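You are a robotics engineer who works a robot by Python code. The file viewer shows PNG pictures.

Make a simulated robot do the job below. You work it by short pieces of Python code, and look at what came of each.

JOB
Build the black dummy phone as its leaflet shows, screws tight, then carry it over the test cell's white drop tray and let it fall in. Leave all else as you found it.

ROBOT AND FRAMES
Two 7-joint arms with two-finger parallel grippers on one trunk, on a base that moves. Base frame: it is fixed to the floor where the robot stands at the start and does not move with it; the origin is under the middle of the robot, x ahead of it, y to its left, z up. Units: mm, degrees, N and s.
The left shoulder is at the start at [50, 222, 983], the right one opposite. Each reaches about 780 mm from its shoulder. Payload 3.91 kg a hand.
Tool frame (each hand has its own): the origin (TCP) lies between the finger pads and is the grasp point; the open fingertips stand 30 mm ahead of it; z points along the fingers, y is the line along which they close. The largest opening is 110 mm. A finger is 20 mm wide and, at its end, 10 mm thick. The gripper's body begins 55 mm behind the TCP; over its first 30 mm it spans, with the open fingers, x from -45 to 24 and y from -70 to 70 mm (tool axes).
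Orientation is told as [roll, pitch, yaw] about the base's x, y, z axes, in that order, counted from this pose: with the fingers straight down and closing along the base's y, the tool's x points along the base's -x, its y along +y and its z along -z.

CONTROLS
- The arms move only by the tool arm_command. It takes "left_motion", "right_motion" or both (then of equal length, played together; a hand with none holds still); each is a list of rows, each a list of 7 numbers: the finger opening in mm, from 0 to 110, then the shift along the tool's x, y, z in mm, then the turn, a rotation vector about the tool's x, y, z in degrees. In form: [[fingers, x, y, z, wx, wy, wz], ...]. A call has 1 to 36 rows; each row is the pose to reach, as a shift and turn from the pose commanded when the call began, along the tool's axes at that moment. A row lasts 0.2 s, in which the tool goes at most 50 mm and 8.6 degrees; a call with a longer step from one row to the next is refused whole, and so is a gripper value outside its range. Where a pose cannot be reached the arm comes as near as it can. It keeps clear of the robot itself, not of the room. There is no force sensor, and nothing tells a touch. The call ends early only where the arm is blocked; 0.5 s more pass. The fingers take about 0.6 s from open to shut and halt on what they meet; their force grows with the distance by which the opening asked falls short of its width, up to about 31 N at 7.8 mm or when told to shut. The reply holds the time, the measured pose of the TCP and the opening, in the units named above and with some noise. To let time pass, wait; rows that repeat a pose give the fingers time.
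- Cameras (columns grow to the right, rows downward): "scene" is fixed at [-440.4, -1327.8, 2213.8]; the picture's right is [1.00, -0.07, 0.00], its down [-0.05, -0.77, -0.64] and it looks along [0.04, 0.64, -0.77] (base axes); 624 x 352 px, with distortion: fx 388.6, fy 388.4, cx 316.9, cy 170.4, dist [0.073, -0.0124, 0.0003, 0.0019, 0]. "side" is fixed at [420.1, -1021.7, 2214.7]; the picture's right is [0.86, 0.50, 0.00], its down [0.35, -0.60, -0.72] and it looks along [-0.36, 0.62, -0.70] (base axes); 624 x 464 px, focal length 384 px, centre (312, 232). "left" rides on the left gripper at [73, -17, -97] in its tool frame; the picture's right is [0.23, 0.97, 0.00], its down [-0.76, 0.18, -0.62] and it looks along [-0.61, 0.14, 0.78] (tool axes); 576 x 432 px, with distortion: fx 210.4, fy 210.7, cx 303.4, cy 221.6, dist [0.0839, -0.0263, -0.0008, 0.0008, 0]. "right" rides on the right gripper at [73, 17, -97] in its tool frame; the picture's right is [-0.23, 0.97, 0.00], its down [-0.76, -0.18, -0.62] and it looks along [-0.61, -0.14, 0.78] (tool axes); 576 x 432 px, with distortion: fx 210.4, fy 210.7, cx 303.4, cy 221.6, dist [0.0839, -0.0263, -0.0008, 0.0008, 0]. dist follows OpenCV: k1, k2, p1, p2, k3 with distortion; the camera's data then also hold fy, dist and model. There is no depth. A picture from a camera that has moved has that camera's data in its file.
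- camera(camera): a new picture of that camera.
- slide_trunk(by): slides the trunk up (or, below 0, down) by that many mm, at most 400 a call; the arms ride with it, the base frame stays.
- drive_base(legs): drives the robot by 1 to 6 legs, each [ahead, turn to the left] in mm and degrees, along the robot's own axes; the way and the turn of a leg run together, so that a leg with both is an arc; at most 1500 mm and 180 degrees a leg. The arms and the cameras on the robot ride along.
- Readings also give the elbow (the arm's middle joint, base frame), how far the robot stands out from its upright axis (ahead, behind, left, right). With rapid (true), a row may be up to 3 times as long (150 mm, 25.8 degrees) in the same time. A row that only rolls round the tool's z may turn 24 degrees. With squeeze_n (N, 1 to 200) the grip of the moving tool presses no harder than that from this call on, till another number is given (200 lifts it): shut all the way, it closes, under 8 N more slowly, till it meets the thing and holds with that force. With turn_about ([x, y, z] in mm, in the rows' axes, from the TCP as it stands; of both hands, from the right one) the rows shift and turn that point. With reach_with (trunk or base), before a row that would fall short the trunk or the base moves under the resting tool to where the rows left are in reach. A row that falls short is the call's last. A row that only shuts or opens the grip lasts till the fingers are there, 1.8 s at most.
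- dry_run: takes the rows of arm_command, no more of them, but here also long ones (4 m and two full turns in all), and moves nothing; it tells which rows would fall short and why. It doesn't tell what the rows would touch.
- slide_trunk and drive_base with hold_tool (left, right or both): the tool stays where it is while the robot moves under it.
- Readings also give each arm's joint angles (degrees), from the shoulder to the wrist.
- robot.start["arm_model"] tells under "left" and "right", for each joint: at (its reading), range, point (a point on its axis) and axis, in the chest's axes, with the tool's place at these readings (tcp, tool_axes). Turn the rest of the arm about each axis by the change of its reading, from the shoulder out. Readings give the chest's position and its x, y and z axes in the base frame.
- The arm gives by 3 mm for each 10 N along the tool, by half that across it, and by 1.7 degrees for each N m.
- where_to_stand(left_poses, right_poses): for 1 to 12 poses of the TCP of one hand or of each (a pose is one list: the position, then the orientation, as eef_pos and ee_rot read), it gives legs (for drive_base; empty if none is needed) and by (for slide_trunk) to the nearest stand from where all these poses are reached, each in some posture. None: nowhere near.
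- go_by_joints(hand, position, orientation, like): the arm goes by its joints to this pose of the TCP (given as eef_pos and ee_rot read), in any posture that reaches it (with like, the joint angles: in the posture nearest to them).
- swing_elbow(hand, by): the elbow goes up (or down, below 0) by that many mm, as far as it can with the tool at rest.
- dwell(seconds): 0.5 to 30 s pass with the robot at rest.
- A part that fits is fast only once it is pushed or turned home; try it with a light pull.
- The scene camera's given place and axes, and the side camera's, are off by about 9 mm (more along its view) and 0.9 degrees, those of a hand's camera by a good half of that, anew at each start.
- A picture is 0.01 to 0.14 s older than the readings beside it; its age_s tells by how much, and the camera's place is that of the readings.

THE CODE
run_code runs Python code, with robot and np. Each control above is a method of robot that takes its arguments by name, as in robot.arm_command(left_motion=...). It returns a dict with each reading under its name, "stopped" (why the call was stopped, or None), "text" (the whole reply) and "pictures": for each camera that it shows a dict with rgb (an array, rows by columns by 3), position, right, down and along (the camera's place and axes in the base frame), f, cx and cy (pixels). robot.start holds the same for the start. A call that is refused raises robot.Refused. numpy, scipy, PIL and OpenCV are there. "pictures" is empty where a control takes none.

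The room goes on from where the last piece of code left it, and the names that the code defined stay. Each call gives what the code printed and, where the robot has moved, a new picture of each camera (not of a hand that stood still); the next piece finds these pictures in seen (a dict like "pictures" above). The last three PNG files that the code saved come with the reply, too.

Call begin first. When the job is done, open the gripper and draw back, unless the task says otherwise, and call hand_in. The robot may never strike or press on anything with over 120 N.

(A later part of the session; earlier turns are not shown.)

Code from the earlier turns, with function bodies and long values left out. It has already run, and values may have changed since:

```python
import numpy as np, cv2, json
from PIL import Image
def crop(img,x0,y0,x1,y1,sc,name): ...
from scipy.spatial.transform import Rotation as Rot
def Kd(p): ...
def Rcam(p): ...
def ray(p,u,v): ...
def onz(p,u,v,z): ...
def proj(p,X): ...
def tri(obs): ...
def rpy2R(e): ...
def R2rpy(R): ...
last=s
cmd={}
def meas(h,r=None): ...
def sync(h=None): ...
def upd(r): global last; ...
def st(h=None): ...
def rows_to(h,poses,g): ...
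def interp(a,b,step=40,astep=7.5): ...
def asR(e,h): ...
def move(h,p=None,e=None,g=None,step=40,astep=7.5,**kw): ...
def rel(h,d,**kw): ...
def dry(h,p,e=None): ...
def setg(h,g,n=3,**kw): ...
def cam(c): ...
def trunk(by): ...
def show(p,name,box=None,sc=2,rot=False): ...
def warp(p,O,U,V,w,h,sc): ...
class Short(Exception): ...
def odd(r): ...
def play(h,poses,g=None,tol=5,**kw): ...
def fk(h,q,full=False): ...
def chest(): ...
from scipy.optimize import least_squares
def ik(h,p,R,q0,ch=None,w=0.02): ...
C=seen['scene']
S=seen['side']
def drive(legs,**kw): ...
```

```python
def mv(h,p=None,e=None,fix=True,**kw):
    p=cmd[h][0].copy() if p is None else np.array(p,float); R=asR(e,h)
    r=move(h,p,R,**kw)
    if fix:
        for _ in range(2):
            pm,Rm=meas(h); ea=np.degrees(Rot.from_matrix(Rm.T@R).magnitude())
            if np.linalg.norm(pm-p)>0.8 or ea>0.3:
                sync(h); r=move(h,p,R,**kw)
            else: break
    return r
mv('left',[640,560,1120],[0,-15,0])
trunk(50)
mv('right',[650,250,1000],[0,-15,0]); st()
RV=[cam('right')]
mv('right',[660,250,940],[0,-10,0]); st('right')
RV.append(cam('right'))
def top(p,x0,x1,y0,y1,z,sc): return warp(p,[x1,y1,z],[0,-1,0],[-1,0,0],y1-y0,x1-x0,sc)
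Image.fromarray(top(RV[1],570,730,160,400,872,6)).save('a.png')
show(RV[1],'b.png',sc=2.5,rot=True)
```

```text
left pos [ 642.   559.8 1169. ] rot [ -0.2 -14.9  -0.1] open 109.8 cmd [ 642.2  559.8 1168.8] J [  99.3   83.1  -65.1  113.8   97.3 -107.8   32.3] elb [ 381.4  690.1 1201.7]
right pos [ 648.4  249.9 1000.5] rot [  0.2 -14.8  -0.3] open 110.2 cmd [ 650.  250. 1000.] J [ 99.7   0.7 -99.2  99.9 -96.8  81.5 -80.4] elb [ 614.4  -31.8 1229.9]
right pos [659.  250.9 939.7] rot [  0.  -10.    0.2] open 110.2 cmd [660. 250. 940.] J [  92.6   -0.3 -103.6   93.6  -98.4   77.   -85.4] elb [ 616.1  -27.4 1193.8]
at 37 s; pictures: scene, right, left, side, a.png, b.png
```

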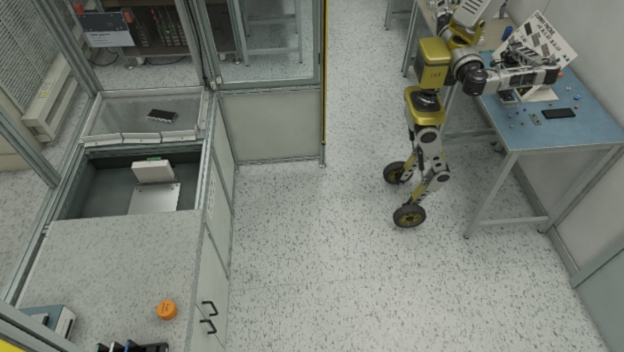

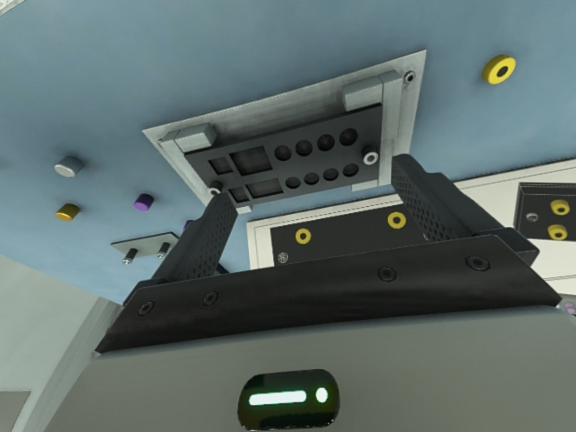

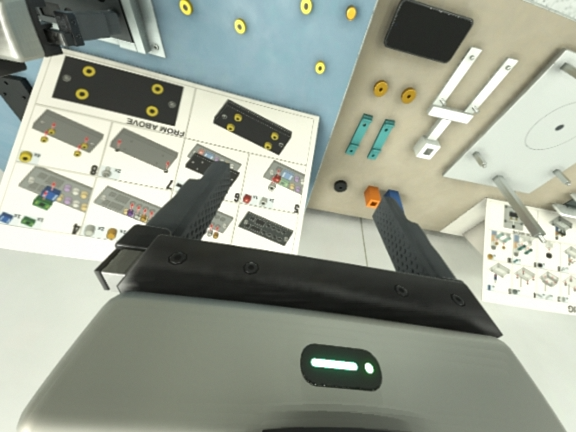

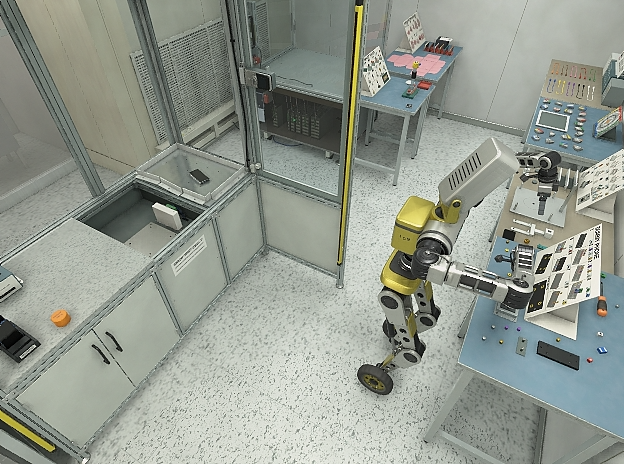

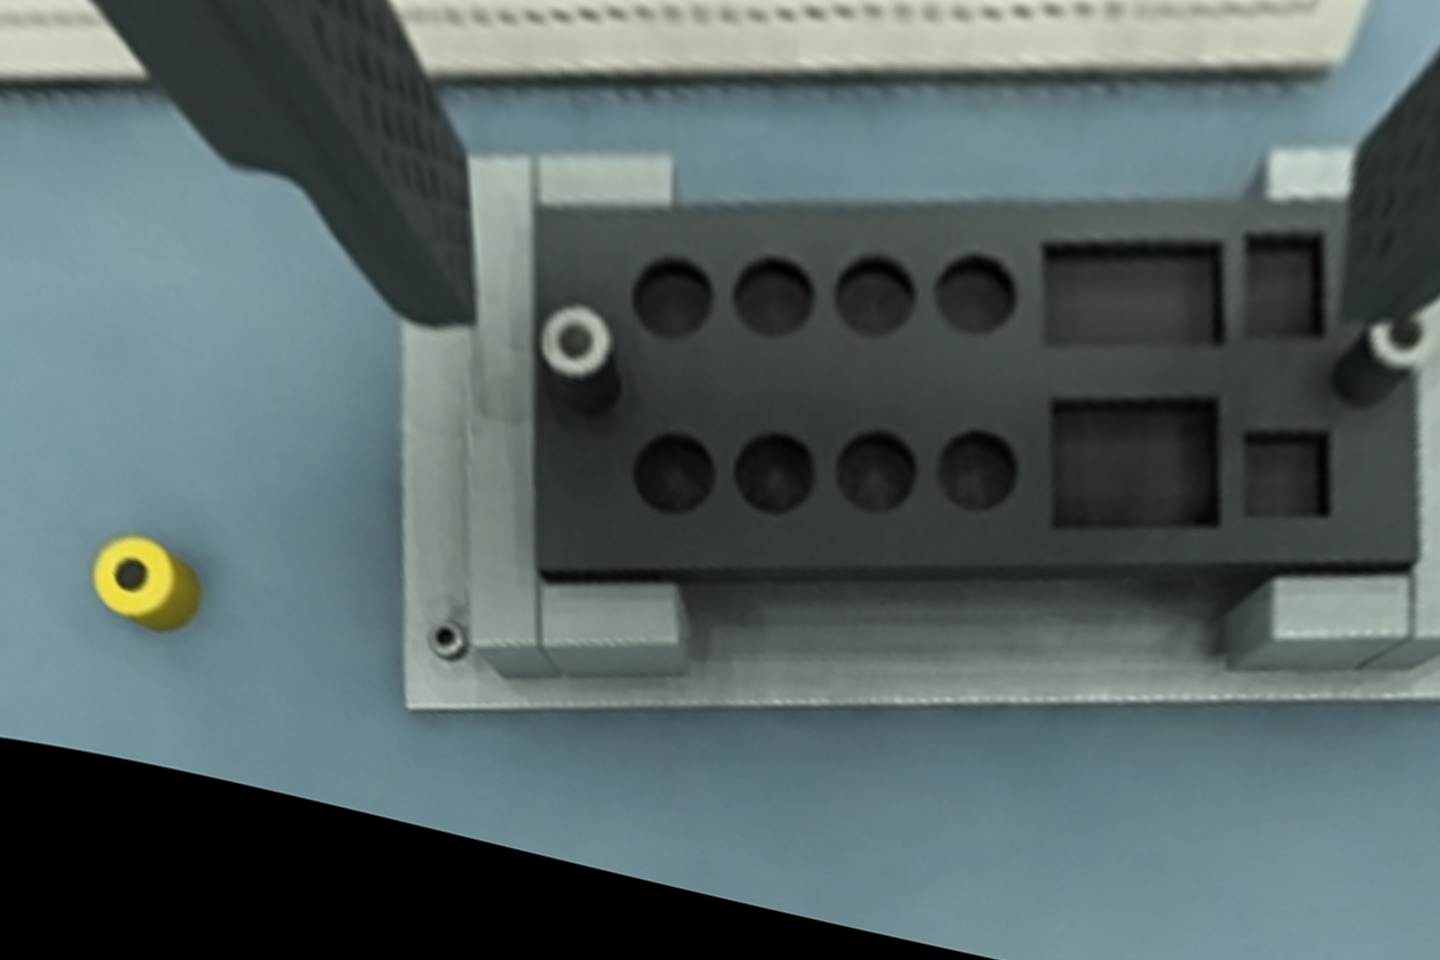

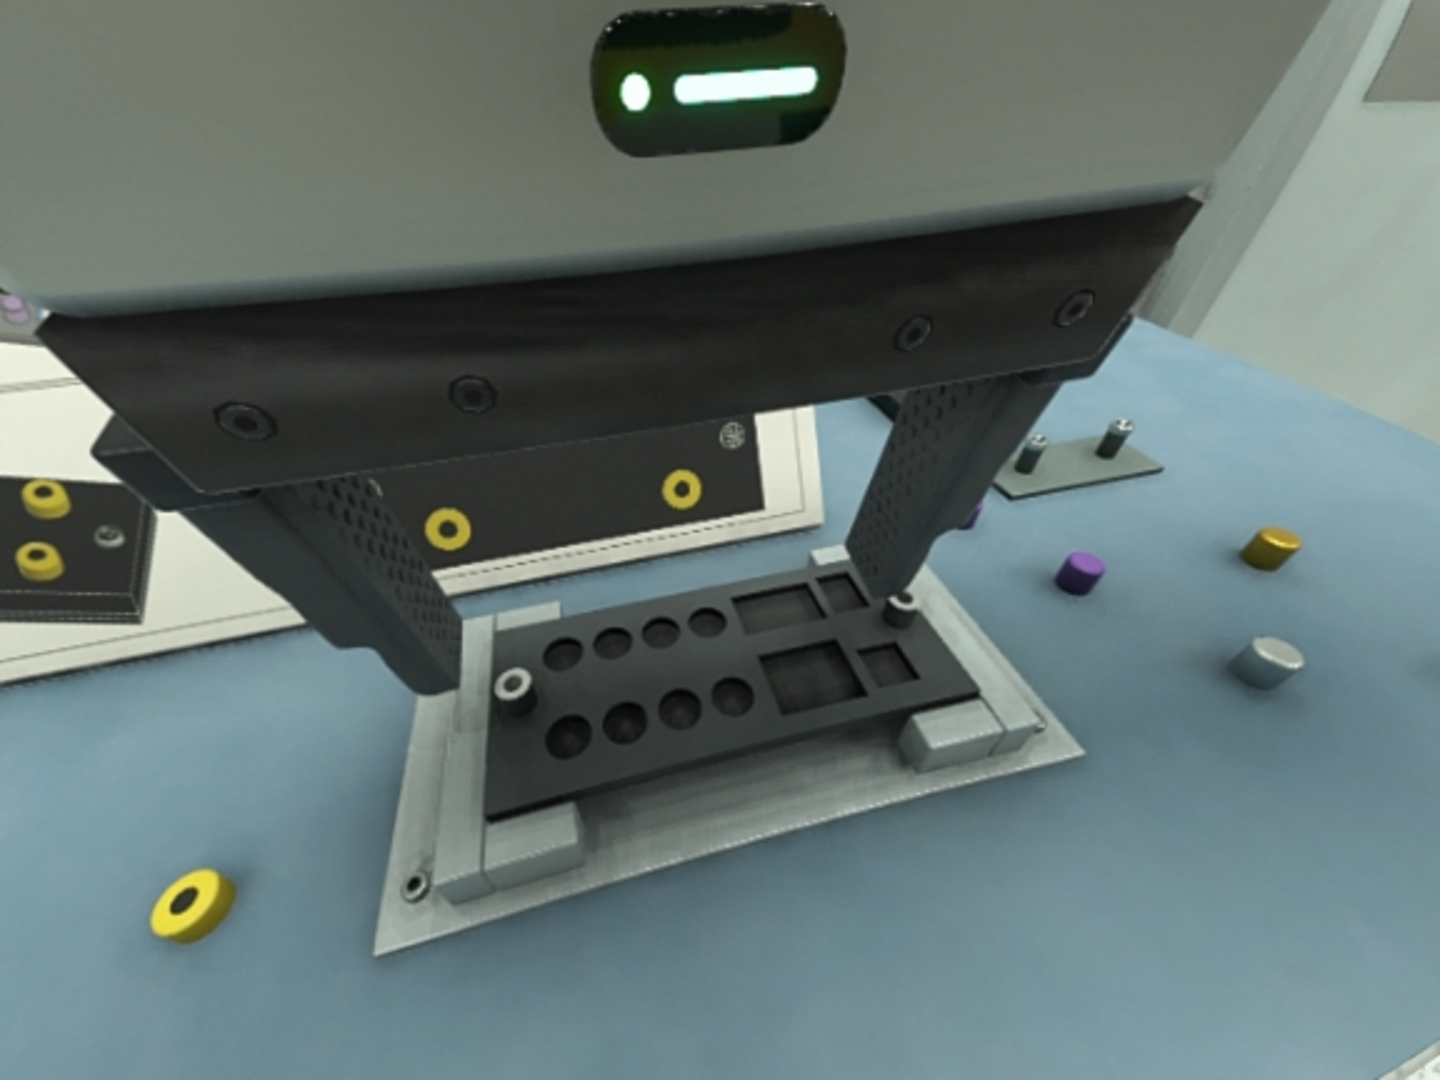

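```python
np.set_printoptions(precision=2,suppress=True,linewidth=160)
for i in range(6):
    r=upd(robot.dwell(seconds=0.5)); p=cam('right')
    sh=cv2.phaseCorrelate(np.float32(cv2.cvtColor(RV[1]['rgb'],cv2.COLOR_RGB2GRAY)[30:150,130:430]),np.float32(cv2.cvtColor(p['rgb'],cv2.COLOR_RGB2GRAY)[30:150,130:430]))[0]
    print(r['right_eef_pos'],r['right_ee_rot'],r['chest position'],r['robot x, y, heading'],p['position'],np.round(p['along'],4).tolist(),np.array(sh),fk('right',r['right_joint angles'])[0])
```

```text
[658.9, 250.9, 939.7] [0.0, -10.0, 0.2] [273.8, 175.1, 1185.6] [275.2, 176.7, -1.1] [ 568.2  267.1 1022.3] [0.7333, -0.1404, -0.6653] [0.07 0.01] [ 383.73   79.45 -246.13]
[658.9, 250.9, 939.7] [0.0, -10.0, 0.2] [273.8, 175.1, 1185.6] [275.2, 176.7, -1.1] [ 568.2  267.2 1022.3] [0.7332, -0.1404, -0.6653] [0.08 0.08] [ 383.73   79.45 -246.13]
[658.9, 250.9, 939.7] [0.0, -10.0, 0.2] [273.8, 175.1, 1185.6] [275.2, 176.7, -1.1] [ 568.3  267.1 1022.3] [0.7332, -0.1405, -0.6654] [0.1  0.06] [ 383.73   79.45 -246.13]
[659.0, 250.8, 939.7] [0.0, -10.0, 0.2] [273.8, 175.1, 1185.6] [275.2, 176.7, -1.1] [ 568.3  267.1 1022.3] [0.7332, -0.1405, -0.6654] [0.08 0.02] [ 383.73   79.45 -246.13]
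[659.0, 250.8, 939.7] [0.0, -10.0, 0.2] [273.8, 175.1, 1185.6] [275.2, 176.7, -1.1] [ 568.3  267.1 1022.3] [0.7332, -0.1405, -0.6654] [0.06 0.02] [ 383.73   79.45 -246.13]
[659.0, 250.8, 939.7] [0.0, -10.0, 0.2] [273.8, 175.1, 1185.6] [275.2, 176.7, -1.1] [ 568.3  267.1 1022.3] [0.7332, -0.1405, -0.6654] [0.08 0.03] [ 383.73   79.45 -246.13]
at 40 s; pictures: scene, side
```

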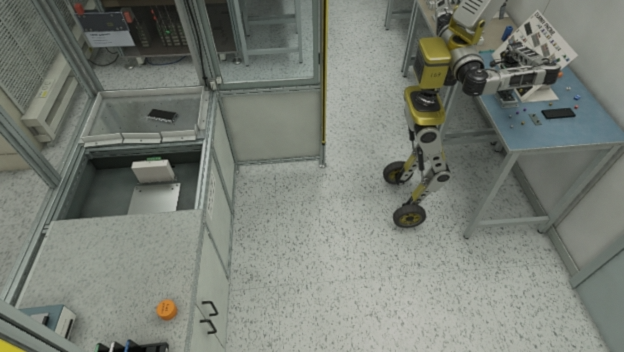

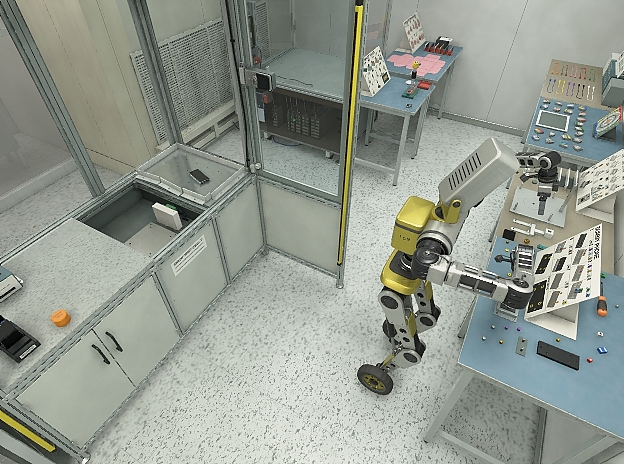

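```python
def snap(h):
    p=dict(cam(h)); p['tcp']=meas(h); p['hand']=h; p['open']=last[h+'_opening']; return p
RV=[snap('right')]
for P,E in [([690,260,980],[0,0,0]),([690,230,960],[0,0,-40]),([650,230,950],[0,0,-90]),([650,200,990],[0,10,-90]),([620,250,950],[0,0,-130]),([650,300,950],[0,-10,-90]),([660,300,960],[0,0,30]),([650,320,950],[0,0,70])]:
    try: move('right',P,E)
    except Short: print('short',P,E)
    upd(robot.dwell(seconds=0.5)); st('right'); RV.append(snap('right'))
def sheet(imgs,name,cols=3,sc=1):
    h=max(i.shape[0] for i in imgs);w=max(i.shape[1] for i in imgs); rows=(len(imgs)+cols-1)//cols
    M=np.zeros((rows*h,cols*w,3),np.uint8)
    for k,i in enumerate(imgs): M[k//cols*h:k//cols*h+i.shape[0],k%cols*w:k%cols*w+i.shape[1]]=i
    show(M,name,sc=sc)
sheet([p['rgb'][:300] for p in RV],'a.png')
sheet([top(p,590,730,170,390,870,2.5) for p in RV],'b.png')
```

```text
right pos [688.3 258.9 978.9] rot [-0.1  0.2  0. ] open 110.2 cmd [690. 260. 980.] J [  93.2   -2.6  -97.1   78.3  -85.2   83.7 -100.5] elb [ 617.   -18.3 1198.7]
right pos [689.8 229.  958.1] rot [  0.    0.1 -39.9] open 110.2 cmd [690. 230. 960.] J [ 92.1   3.  -99.5  84.  -86.8  80.8 -60.5] elb [ 619.6  -50.7 1192.5]
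right pos [647.2 230.5 950.9] rot [  0.1   0.1 -90.2] open 110.2 cmd [650. 230. 950.] J [  93.     3.9 -101.4   93.4  -87.7   78.6   -1.8] elb [ 620.   -51.8 1197.1]
right pos [648.5 201.5 990.5] rot [ -0.4   9.8 -90.2] open 110.2 cmd [650. 200. 990.] J [ 94.3  16.4 -96.1 103.7 -86.1  74.4  -4. ] elb [ 613.  -113.2 1203.2]
right pos [619.4 249.1 950.8] rot [   0.1    0.  -130. ] open 110.2 cmd [620. 250. 950.] J [  94.     0.  -102.3   95.6  -87.2   77.5   44. ] elb [ 618.2  -30.6 1203.9]
right pos [650.2 299.3 947.9] rot [  0.  -10.2 -90. ] open 110.2 cmd [650. 300. 950.] J [  92.3  -16.8 -102.9   69.2  -83.9   88.2   -5.6] elb [ 602.    54.2 1193.6]
right pos [659.  300.5 959.1] rot [ 0.   0.2 29.8] open 110.2 cmd [660. 300. 960.] J [  90.7   -9.7  -97.9   75.7  -87.1   82.4 -125.5] elb [ 611.8   21.7 1185.4]
right pos [648.5 320.8 949.1] rot [ 0.3  0.3 70.2] open 110.2 cmd [650. 320. 950.] J [  89.2  -13.5  -98.2   72.8  -88.2   82.3 -164.7] elb [ 604.9   35.5 1180.9]
at 58 s; pictures: scene, right, side, a.png, b.png
```

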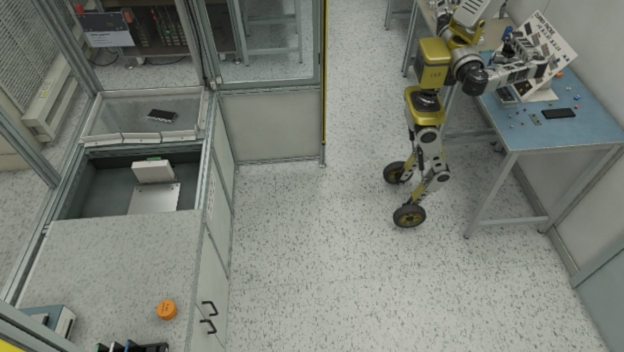

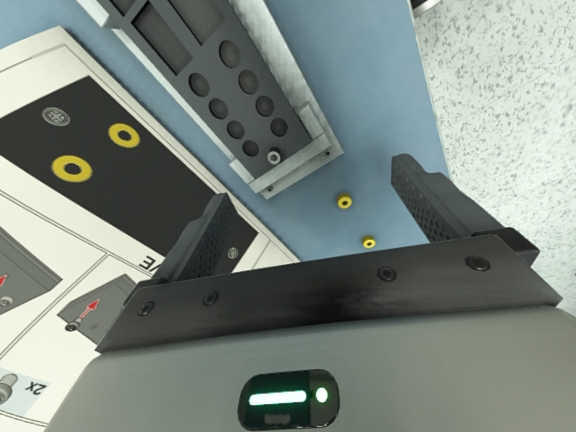

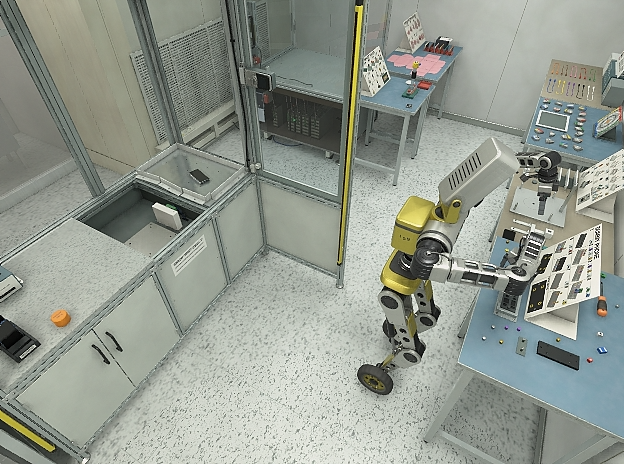

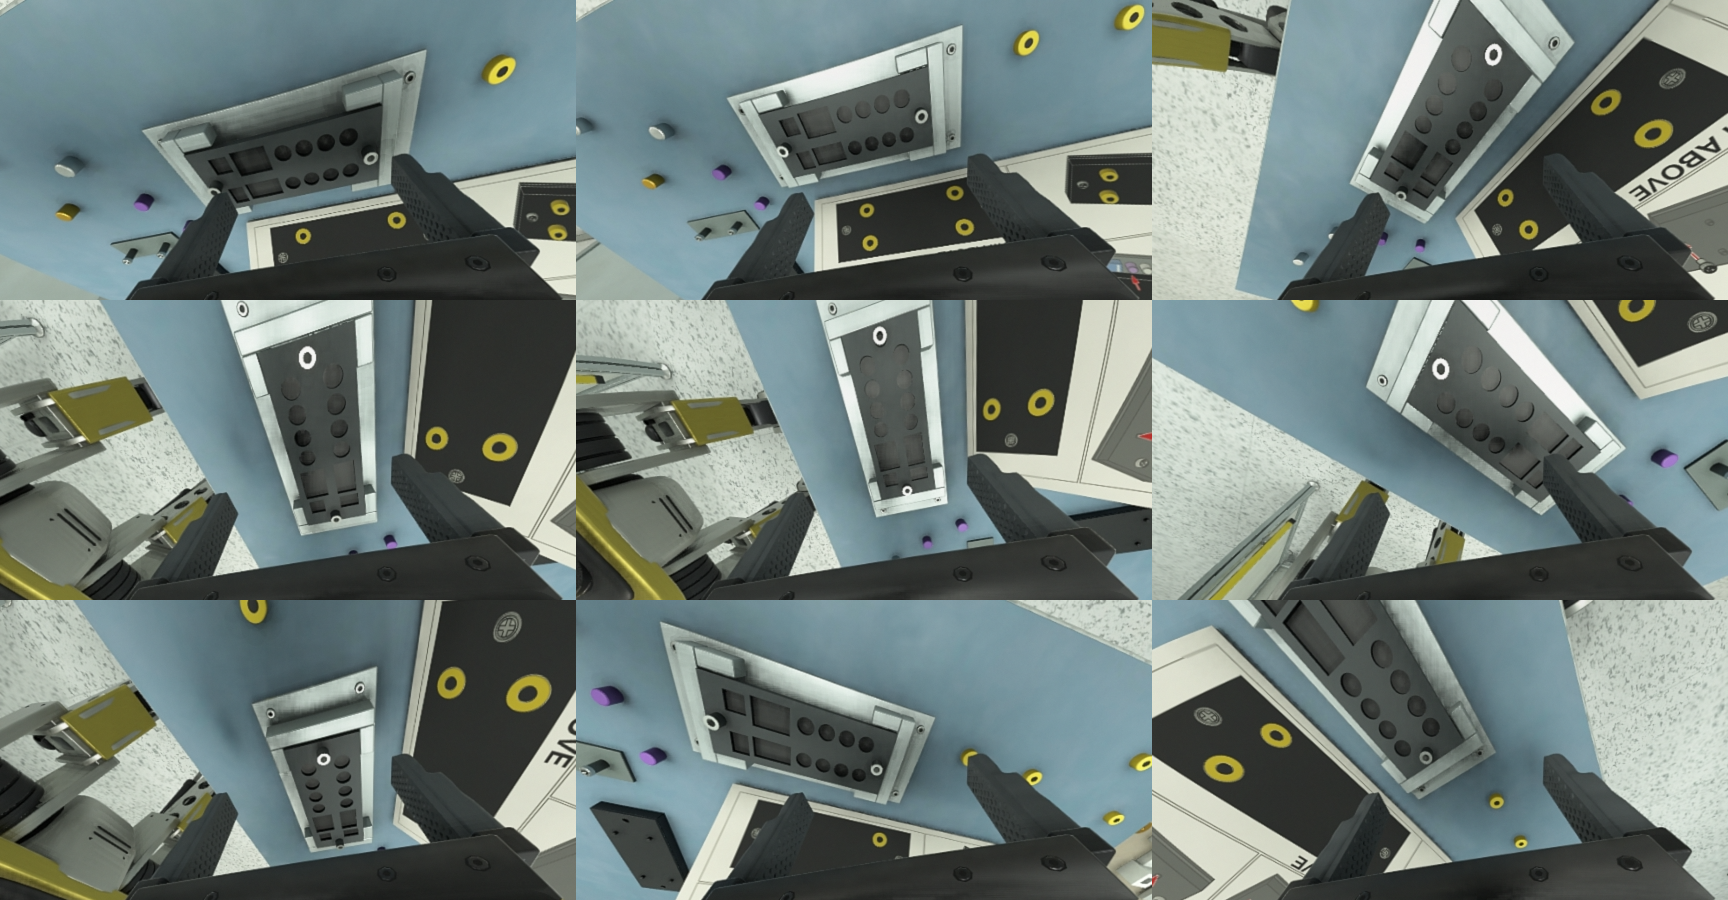

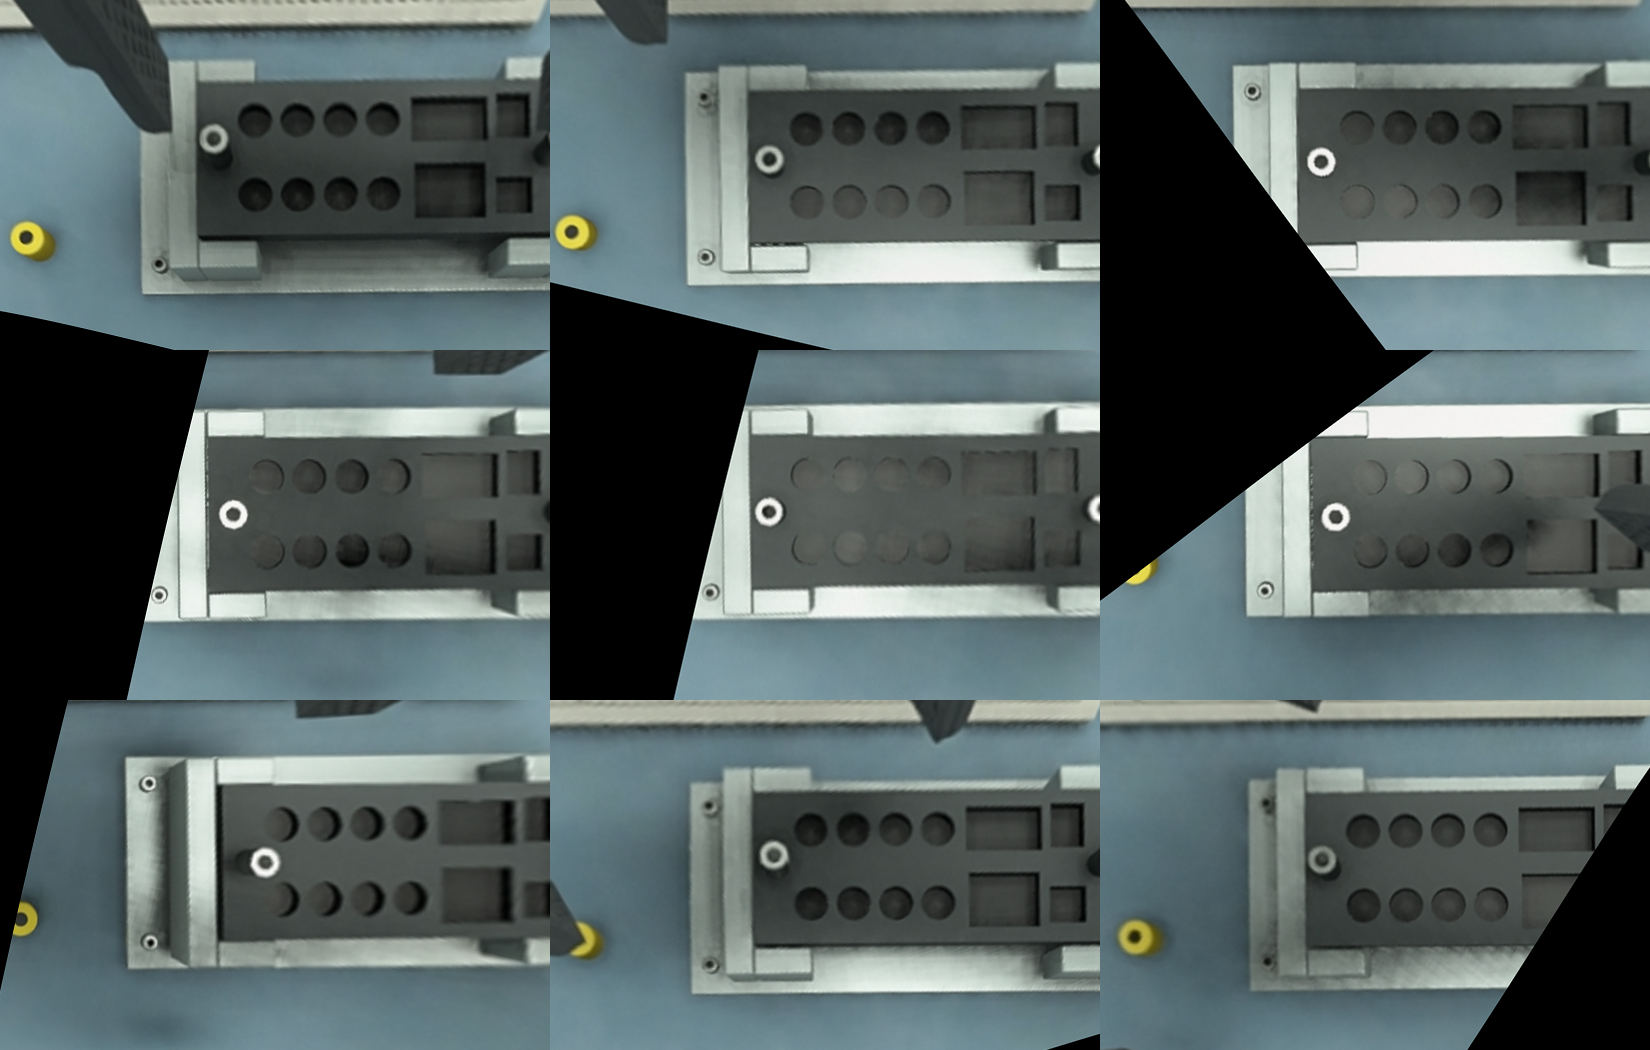

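```python
from scipy.ndimage import map_coordinates, gaussian_filter
from scipy.optimize import minimize
CAL={'left':np.zeros(6),'right':np.zeros(6)}
def cal(p,x=None):
    x=CAL[p['hand']] if x is None else x
    q=dict(p); R=np.array([p.get('r0',p['right']),p.get('d0',p['down']),p.get('a0',p['along'])]).T; o=np.array(p.get('p0',p['position']))
    q['r0'],q['d0'],q['a0'],q['p0']=R[:,0],R[:,1],R[:,2],o
    R2=R@Rot.from_rotvec(np.radians(x[3:6])).as_matrix(); q['position']=o+R@x[:3]; q['right'],q['down'],q['along']=R2.T
    return q
def projf(p,X):
    Xc=(np.reshape(X,(-1,3))-p['position'])@Rcam(p); K,d=Kd(p); x=Xc[:,0]/Xc[:,2]; y=Xc[:,1]/Xc[:,2]; r2=x*x+y*y; f=1+d[0]*r2+d[1]*r2*r2
    return np.stack([K[0,0]*(x*f+2*d[2]*x*y+d[3]*(r2+2*x*x))+K[0,2],K[1,1]*(y*f+d[2]*(r2+2*y*y)+2*d[3]*x*y)+K[1,2]],-1)
def samp(img,uv): return map_coordinates(img,[uv[:,1],uv[:,0]],order=1,mode='nearest')
def chan(p,mode):
    a=p['rgb'].astype(float)
    return {'g':lambda:a.mean(2),'lg':lambda:40*np.log(a.mean(2)+8),'y':lambda:(a[...,0]+a[...,1])/2-a[...,2],'p':lambda:(a[...,0]+a[...,2])/2-a[...,1],'r':lambda:a[...,0]}[mode]()
def fitcirc(p,C,r,mode='lg',pol=0,rng=4,U=(1,0,0),V=(0,1,0),d=0.6,freer=False,ang=None):
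    img=chan(p,mode);U=np.array(U,float);V=np.array(V,float);C=np.array(C,float)
    th=np.linspace(0,2*np.pi,72,endpoint=False) if ang is None else np.radians(np.linspace(ang[0],ang[1],60)); D=np.cos(th)[:,None]*U+np.sin(th)[:,None]*V
    def sc(x):
        c=C+x[0]*U+x[1]*V; rr=r+(x[2] if freer else 0)
        g=samp(img,projf(p,c+D*(rr-d)))-samp(img,projf(p,c+D*(rr+d)))
        g=np.abs(g) if pol==0 else g*pol
        return -np.mean(np.sign(g)*np.sqrt(np.abs(g)+1)-np.sign(g))
    gs=np.arange(-rng,rng+.01,0.5); b=min(((sc([a,c,0]),a,c) for a in gs for c in gs))
    o=minimize(sc,[b[1],b[2],0] if freer else [b[1],b[2]],method='Nelder-Mead',options={'xatol':.02,'fatol':1e-3,'initial_simplex':(np.array([b[1],b[2],0])+np.vstack([np.zeros(3),np.eye(3)*.3])) if freer else (np.array(b[1:])+np.vstack([np.zeros(2),np.eye(2)*.3]))})
    return C+o.x[0]*U+o.x[1]*V, -o.fun, r+(o.x[2] if freer else 0)
def px2w(u,v,x1=730,y1=390,sc=2.5): return np.array([x1-v/sc,y1-u/sc])
F={}
for i in range(4):
    F['B%d'%i]=dict(X=np.r_[678.5,286.5-17*i,874.],r=6.4,mode='lg',pol=0)
    F['F%d'%i]=dict(X=np.r_[649.,286.5-17*i,874.],r=6.4,mode='lg',pol=0)
F['postL']=dict(X=np.r_[664.5,300,882.],r=5.3,mode='g',pol=1)
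F['postR']=dict(X=np.r_[664.5,171,882.],r=5.3,mode='g',pol=1)
F['y0']=dict(X=np.r_[636.,379,868.],r=2.7,mode='y',pol=-1)
def inview(p,X,r=7):
    uv=projf(p,[X+np.array(o) for o in([r,0,0],[-r,0,0],[0,r,0],[0,-r,0])])
    m=FM[p['hand']]
    return all(3<u<572 and 3<v<428 and not m[int(v),int(u)] for u,v in uv) and (X-p['position'])@p['along']>20
FM={}
m=np.zeros((432,576),np.uint8); cv2.fillPoly(m,[np.array([[0,431],[100,330],[150,275],[214,190],[229,190],[241,212],[215,275],[425,240],[388,183],[390,152],[411,151],[450,177],[500,225],[575,250],[575,431]])],1); FM['right']=m
m=np.zeros((432,576),np.uint8); cv2.fillPoly(m,[np.array([[0,431],[90,265],[130,222],[185,178],[212,159],[232,160],[231,190],[200,240],[392,268],[371,213],[384,194],[398,196],[500,320],[575,431]])],1); FM['left']=m
def measure(views,F,rng):
    obs=[]
    for i,p in enumerate(views):
        q=cal(p)
        for k,f in F.items():
            if inview(q,f['X']):
                c,scv,_=fitcirc(q,f['X'],f['r'],f['mode'],f['pol'],rng,U=f.get('U',(1,0,0)),V=f.get('V',(0,1,0)))
                if scv>0.9: obs.append((i,k,projf(q,c)[0],scv))
    return obs
def BA(views,F,obs,hands=('right',),fixpts=False):
    ks=sorted({o[1] for o in obs}); nh=6*len(hands)
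    def res(x):
        qs=[cal(p,x[6*hands.index(p['hand']):][:6] if p['hand'] in hands else None) for p in views]
        X={k:(F[k]['X'] if fixpts else x[nh+3*j:nh+3*j+3]) for j,k in enumerate(ks)}
        return np.concatenate([projf(qs[i],X[k])[0]-uv for i,k,uv,_ in obs]+[x[:nh]*np.tile([.03,.03,.03,.3,.3,.3],len(hands))])
    x0=np.concatenate([CAL[h] for h in hands]+([] if fixpts else [F[k]['X'] for k in ks]))
    o=least_squares(res,x0,loss='soft_l1',f_scale=0.5)
    for j,h in enumerate(hands): CAL[h]=o.x[6*j:6*j+6]
    if not fixpts:
        for j,k in enumerate(ks): F[k]['X']=o.x[nh+3*j:nh+3*j+3]
    e=o.fun[:2*len(obs)].reshape(-1,2); print('cal',CAL,'median err',np.median(np.linalg.norm(e,axis=1)),len(obs))
    return e
for rng in(5,2,1.5):
    obs=measure(RV,F,rng); e=BA(RV,F,obs)
for k,f in F.items(): print(k,f['X'])
for i in range(len(RV)):
    ee=e[[o[0]==i for o in obs]]; print(i,len(ee),np.median(ee,0),np.abs(ee).max(0))
sheet([top(cal(p),600,720,140,360,F['B0']['X'][2],2.5) for p in RV],'b.png')
```

```text
cal {'left': array([0., 0., 0., 0., 0., 0.]), 'right': array([-0.74, -2.48,  4.01, -0.61, -0.51, -0.27])} median err 0.6881081477108171 88
cal {'left': array([0., 0., 0., 0., 0., 0.]), 'right': array([-0.21, -1.56,  3.64, -0.47, -0.73, -0.21])} median err 0.6193520303084787 88
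cal {'left': array([0., 0., 0., 0., 0., 0.]), 'right': array([-0.24, -1.34,  3.36, -0.46, -0.72, -0.21])} median err 0.6182796710896252 88
B0 [675.84 283.51 879.21]
F0 [648.11 283.37 879.3 ]
B1 [676.02 267.76 879.16]
F1 [648.37 267.55 879.01]
B2 [676.02 251.93 879.1 ]
F2 [648.42 251.85 879.22]
B3 [676.22 236.07 878.93]
F3 [648.43 236.01 879.22]
postL [661.98 296.31 889.4 ]
postR [662.67 175.58 890.  ]
y0 [640.4  380.14 861.21]
0 10 [-0.17  0.57] [0.45 0.85]
1 11 [-0.1  -1.01] [0.46 1.42]
2 10 [-0.39  0.11] [1.09 0.46]
3 10 [ 0.59 -1.19] [0.75 1.76]
4 8 [-0.03  0.63] [0.42 1.14]
5 9 [-0.01  0.2 ] [0.76 0.79]
6 10 [-0.17 -0.13] [0.83 0.28]
7 10 [0.1  0.71] [0.58 1.04]
8 10 [ 0.35 -0.14] [0.53 0.35]
at 58 s; pictures: b.png
```

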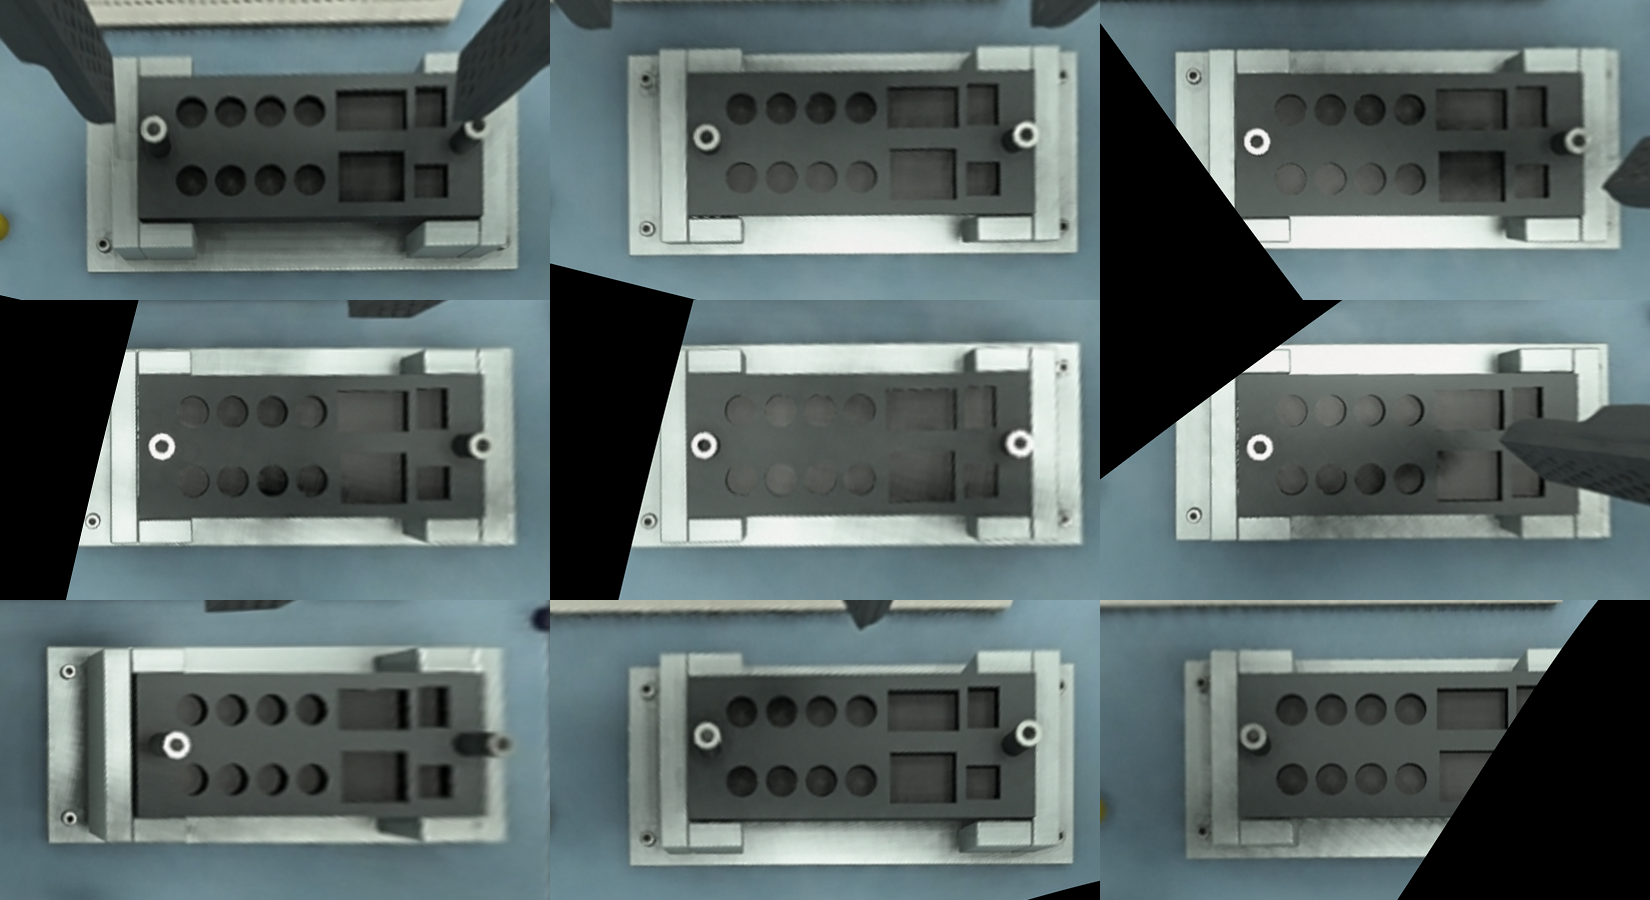

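```python
def ov(p,box,sc,lines=(),pts=(),rot=False,gain=1.):
    x0,y0,x1,y1=[int(v) for v in box]; x0=max(x0,0);y0=max(y0,0);x1=min(x1,p['rgb'].shape[1]);y1=min(y1,p['rgb'].shape[0])
    im=cv2.resize(p['rgb'][y0:y1,x0:x1],None,fx=sc,fy=sc,interpolation=cv2.INTER_CUBIC)
    if gain!=1: im=(255*(im/255.)**(1/gain)).astype(np.uint8)
    T=lambda X:((projf(p,X)-[x0,y0]+.5)*sc-.5)
    for j,L in enumerate(lines):
        L,col=L if isinstance(L,tuple) else (L,(255,0,0))
        cv2.polylines(im,[np.int32(T(L)*16)],False,col,1,cv2.LINE_AA,4)
    for X in pts: cv2.circle(im,tuple(np.int32(T(X)[0]*16)),32,(0,255,0),-1,cv2.LINE_AA,4)
    return np.ascontiguousarray(im[::-1,::-1]) if rot else im
def t2w(p,X): return p['tcp'][0]+np.atleast_2d(X)@p['tcp'][1].T
def fingers(p,o=None):
    o=(p['open'] if o is None else o)/2
    return [t2w(p,np.array([[10,s*o,-20],[10,s*o,30],[-10,s*o,30],[-10,s*o,-20],[-10,s*o,30],[-10,s*(o+10),30],[10,s*(o+10),30],[10,s*o,30],[10,s*(o+10),30],[10,s*(o+10),10]])) for s in(1,-1)]
move('right',[620,130,960],[0,0,0])
FV=[]
for g in(110,60,20,0):
    setg('right',g,4); FV.append(snap('right')); print(last['right_opening'])
sheet([ov(cal(p),(190,130,450,280),3,fingers(p),gain=1.6) for p in FV],'a.png',2)
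```

```text
110.2
59.7
20.3
0.0
at 66 s; pictures: scene, right, side, a.png
```

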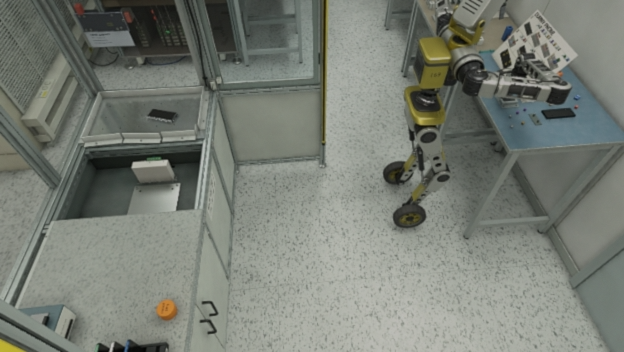

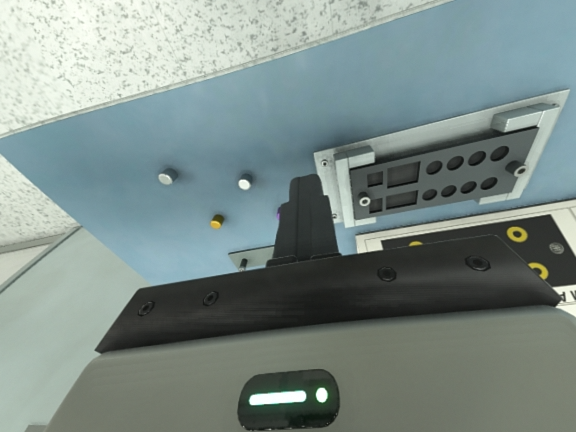

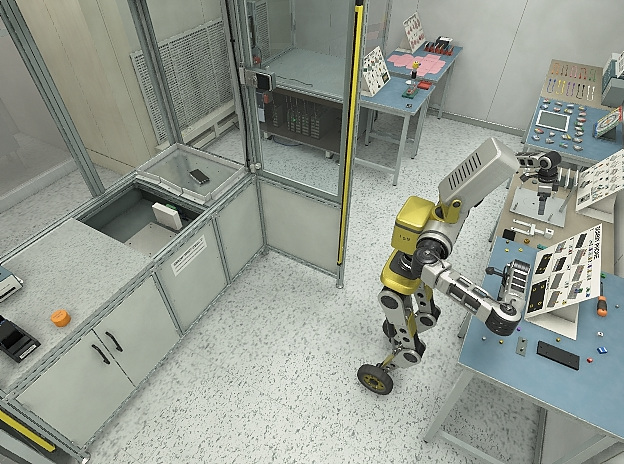

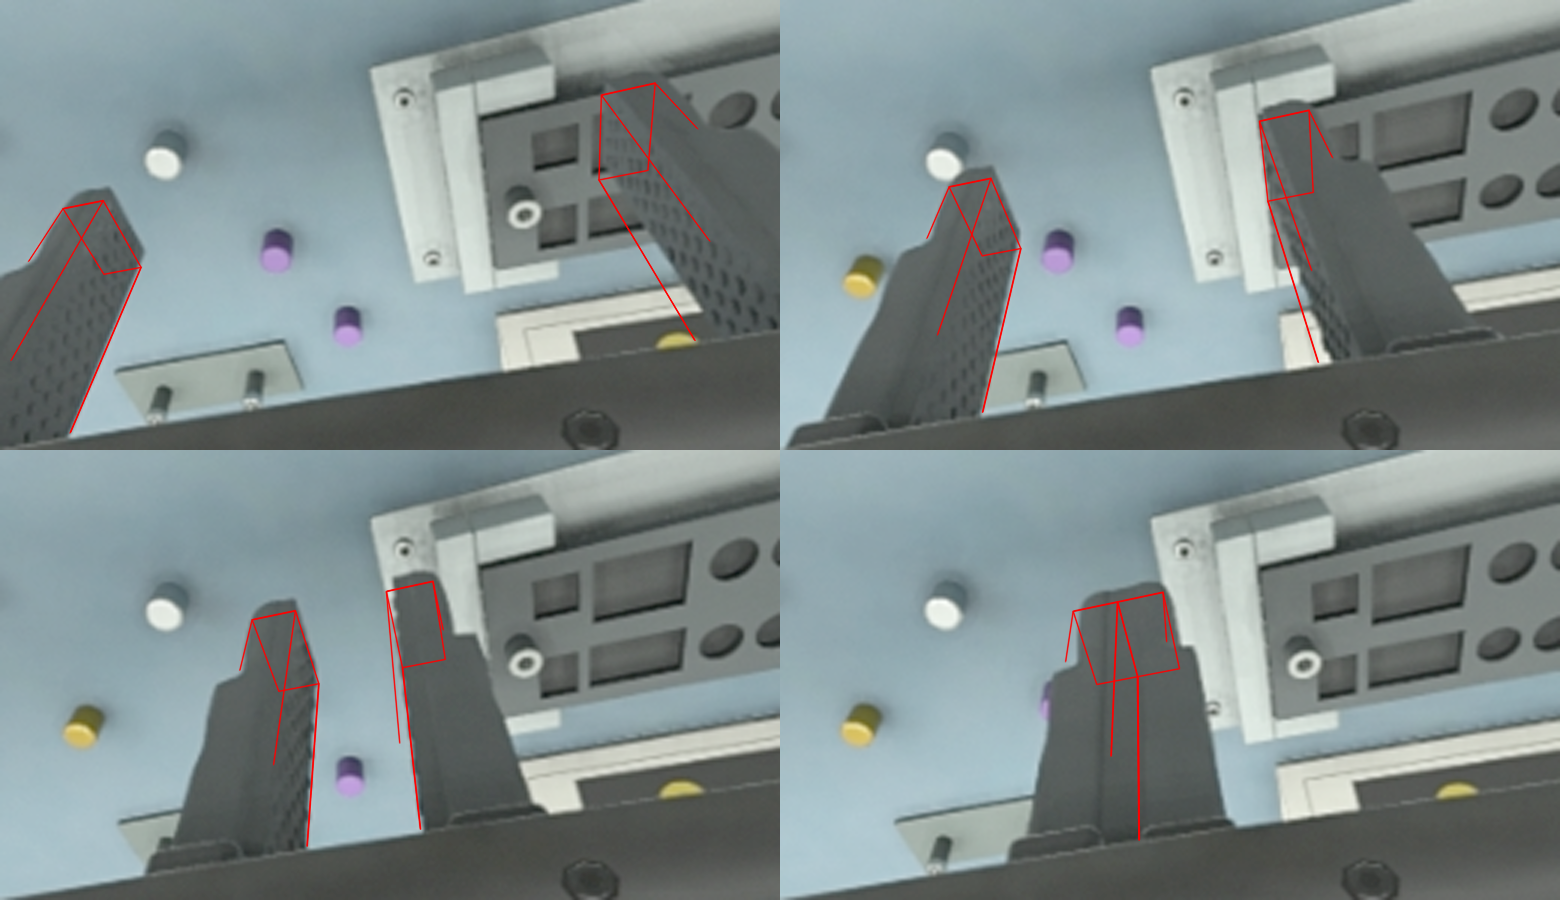

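```python
def gridcrop(p,cx,cy,w=24,sc=12,gain=1.5):
    x0,y0=int(cx-w),int(cy-w)
    pad=np.pad(p['rgb'],((60,60),(60,60),(0,0)))
    im=cv2.resize(pad[y0+60:y0+60+2*w,x0+60:x0+60+2*w],None,fx=sc,fy=sc,interpolation=cv2.INTER_CUBIC); im=(255*(im/255.)**(1/gain)).astype(np.uint8)
    for u in range(x0,x0+2*w):
        if u%10==0: X=int((u-x0+.5)*sc); cv2.line(im,(X,0),(X,12),(255,0,0),1); cv2.putText(im,str(u),(X-12,24),0,.4,(255,0,0))
    for v in range(y0,y0+2*w):
        if v%10==0: Y=int((v-y0+.5)*sc); cv2.line(im,(0,Y),(12,Y),(255,0,0),1); cv2.putText(im,str(v),(14,Y+4),0,.4,(255,0,0))
    for u in range(x0,x0+2*w):
        for v in range(y0,y0+2*w):
            if u%5==0 and v%5==0: cv2.circle(im,(int((u-x0+.5)*sc),int((v-y0+.5)*sc)),1,(255,0,0),-1)
    return im
sheet([gridcrop(FV[0],226,204,20),gridcrop(FV[1],260,196,20),gridcrop(FV[2],287,192,20),gridcrop(RV[8],398,170,20),gridcrop(RV[7],398,170,20),gridcrop(FV[2],328,186,20)],'a.png',3)
```

```text
at 66 s; pictures: a.png
```

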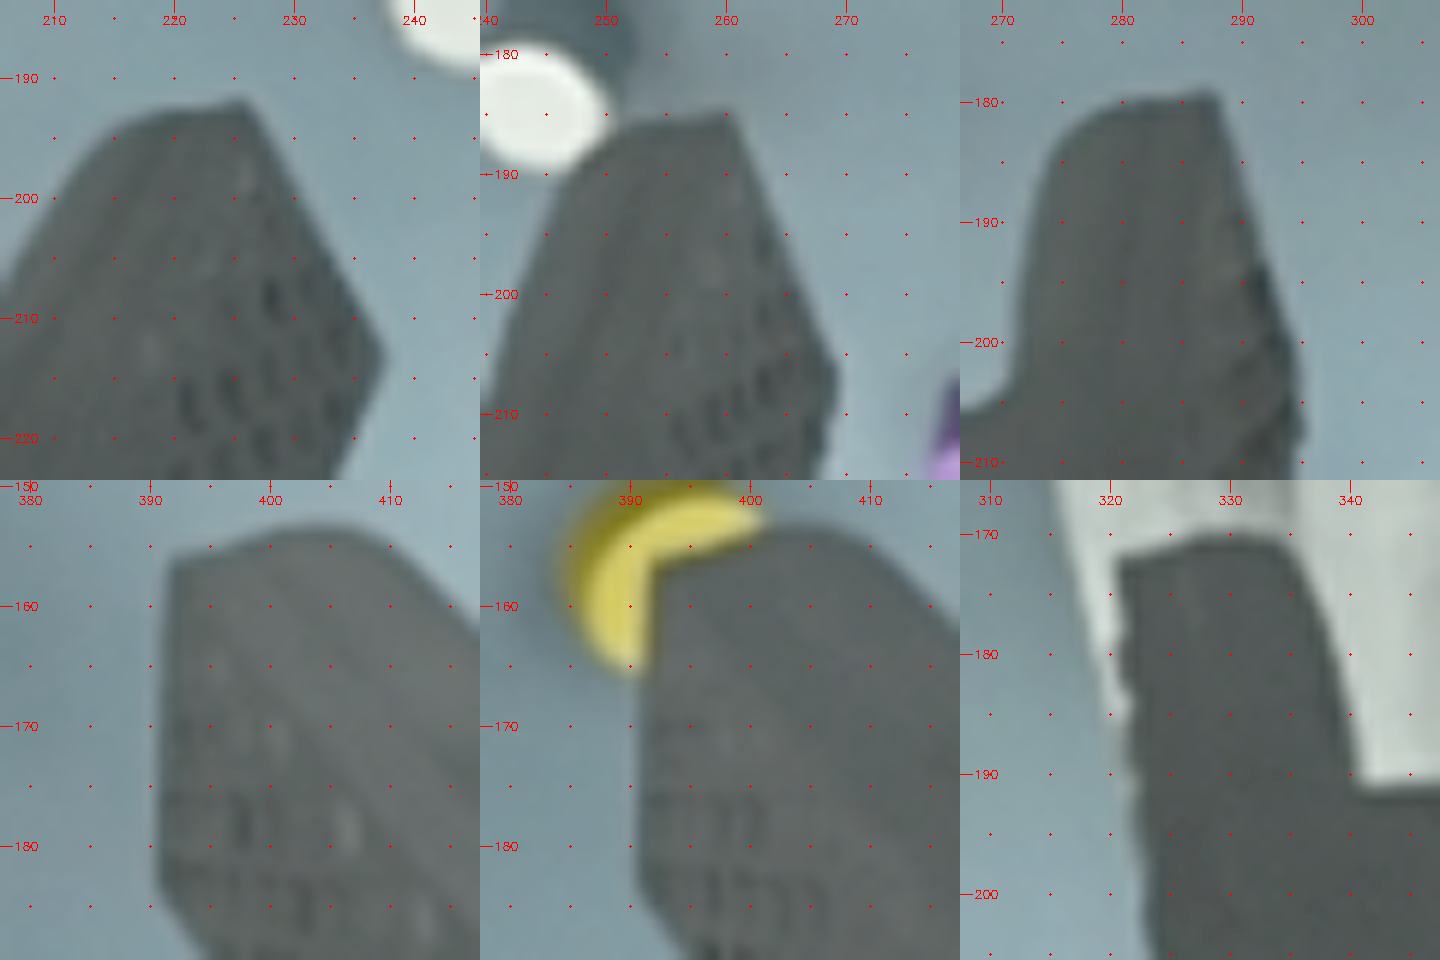

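```python
FO={'right':[(110.2,-1,1,225.9,191.4),(110.2,-1,-1,237.9,213.3),(110.2,1,1,391.6,156.2),(110.2,1,-1,390.6,183.8),(59.7,-1,1,260.4,184.5),(59.7,-1,-1,269.6,207.0),(20.3,-1,1,287.7,178.8),(20.3,1,1,320.3,171.8)],'left':[]}
def nudge(q,d):
    q=dict(q); c=q['tcp'][0]; Rd=Rot.from_rotvec(np.radians(d[3:6])).as_matrix(); w=c-q['tcp'][1][:,2]*190
    q['position']=w+Rd@(q['position']-w)+d[:3]
    for k in('right','down','along'): q[k]=Rd@q[k]
    q['tcp']=(w+Rd@(c-w)+d[:3],Rd@q['tcp'][1]); return q
def BA2(views,F,obs,hands=('right',),wf=1.,fixed=(),sp=.5,sa=.12):
    ks=sorted({o[1] for o in obs}-set(fixed)); nh=6*len(hands); nk=3*len(ks)
    byv={i:[o for o in obs if o[0]==i] for i in range(len(views))}
    def res(x):
        X={k:F[k]['X'] for k in fixed}; X.update({k:x[nh+3*j:nh+3*j+3] for j,k in enumerate(ks)}); D=x[nh+nk:-2].reshape(-1,6); out=[]
        for i,p in enumerate(views):
            if not byv[i]: continue
            q=nudge(cal(p,x[6*hands.index(p['hand']):][:6] if p['hand'] in hands else None),D[i])
            out.append((projf(q,np.array([X[o[1]] for o in byv[i]]))-np.array([o[2] for o in byv[i]])).ravel()/.25)
        for j,h in enumerate(hands):
            p=[v for v in views if v['hand']==h][0]; q=cal(p,x[6*j:6*j+6])
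            for o,sy,sx,u,v in FO[h]: out.append(wf*(projf(q,t2w(p,[sx*(10+x[-2]),sy*(o/2+x[-1]),30]))[0]-[u,v])/.3)
        return np.concatenate(out+[(D/([sp]*3+[sa]*3)).ravel(),x[:nh]/np.tile([3,3,3,.4,.4,.4],len(hands)),x[-2:]/.5])
    x0=np.concatenate([CAL[h] for h in hands]+[F[k]['X'] for k in ks]+[np.zeros(6*len(views)+2)])
    o=least_squares(res,x0,loss='soft_l1',f_scale=2)
    for j,h in enumerate(hands): CAL[h]=o.x[6*j:6*j+6]
    for j,k in enumerate(ks): F[k]['X']=o.x[nh+3*j:nh+3*j+3]
    sd=np.sqrt(np.diag(np.linalg.pinv(o.jac.T@o.jac)))
    print('cal',CAL,'sd',sd[:nh],'med px',np.median(np.abs(o.fun[:2*len(obs)]))*.25,'finger',o.x[-2:],'fres',np.abs(o.fun[2*len(obs):][:16]).max()*.3,'cost',o.cost)
    return o.x[nh+nk:-2].reshape(-1,6)
RV2=RV+[FV[3]]
for k in F:
    if k[0] in 'BF': F[k]['r']=6.1
F['postL']['r']=F['postR']['r']=4.9
obs=measure(RV2,F,1.5)
D=BA2(RV2,F,obs,wf=0); print(F['B0']['X'])
D=BA2(RV2,F,obs); print(D)
for k,f in F.items(): print(k,f['X'])
```

```text
cal {'left': array([0., 0., 0., 0., 0., 0.]), 'right': array([-2.59,  0.11,  0.56, -0.44,  0.09, -0.11])} sd [0.54 1.48 1.8  0.16 0.2  0.2 ] med px 0.10475229482266002 finger [0. 0.] fres 0.0 cost 192.18857797493052
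[676.6  283.91 880.01]
cal {'left': array([0., 0., 0., 0., 0., 0.]), 'right': array([-1.73,  3.76, -1.85, -0.32,  0.12, -0.12])} sd [0.44 0.43 0.52 0.16 0.15 0.09] med px 0.10531891899329082 finger [-0.1   1.32] fres 0.49668079939203835 cost 210.8989469636799
[[ 0.33 -0.61  0.73 -0.1  -0.1  -0.04]
 [-0.5  -0.38 -0.26 -0.13  0.09 -0.05]
 [-0.26  0.02 -0.4  -0.07  0.03  0.03]
 [ 0.29  0.84 -0.36  0.15 -0.07  0.05]
 [-0.21  0.69 -0.1   0.16  0.05  0.04]
 [ 0.28  0.65  0.66  0.12 -0.09  0.13]
 [-0.25  0.06 -0.24  0.05  0.09  0.03]
 [ 0.33 -0.59  0.03 -0.1  -0.1   0.  ]
 [ 0.18 -0.49  0.42 -0.1  -0.05 -0.02]
 [-0.21  0.   -0.26 -0.02  0.13 -0.1 ]]
B0 [676.95 283.9  884.91]
F0 [648.56 283.51 885.68]
B1 [676.89 267.86 885.1 ]
F1 [649.03 267.51 885.3 ]
B2 [677.06 251.98 885.1 ]
F2 [649.24 251.66 885.21]
B3 [677.54 235.88 884.55]
F3 [649.43 235.69 885.14]
postL [662.48 296.74 895.49]
postR [663.98 175.46 895.19]
y0 [639.1  379.71 870.47]
at 66 s; pictures: none, as the robot has not moved
```

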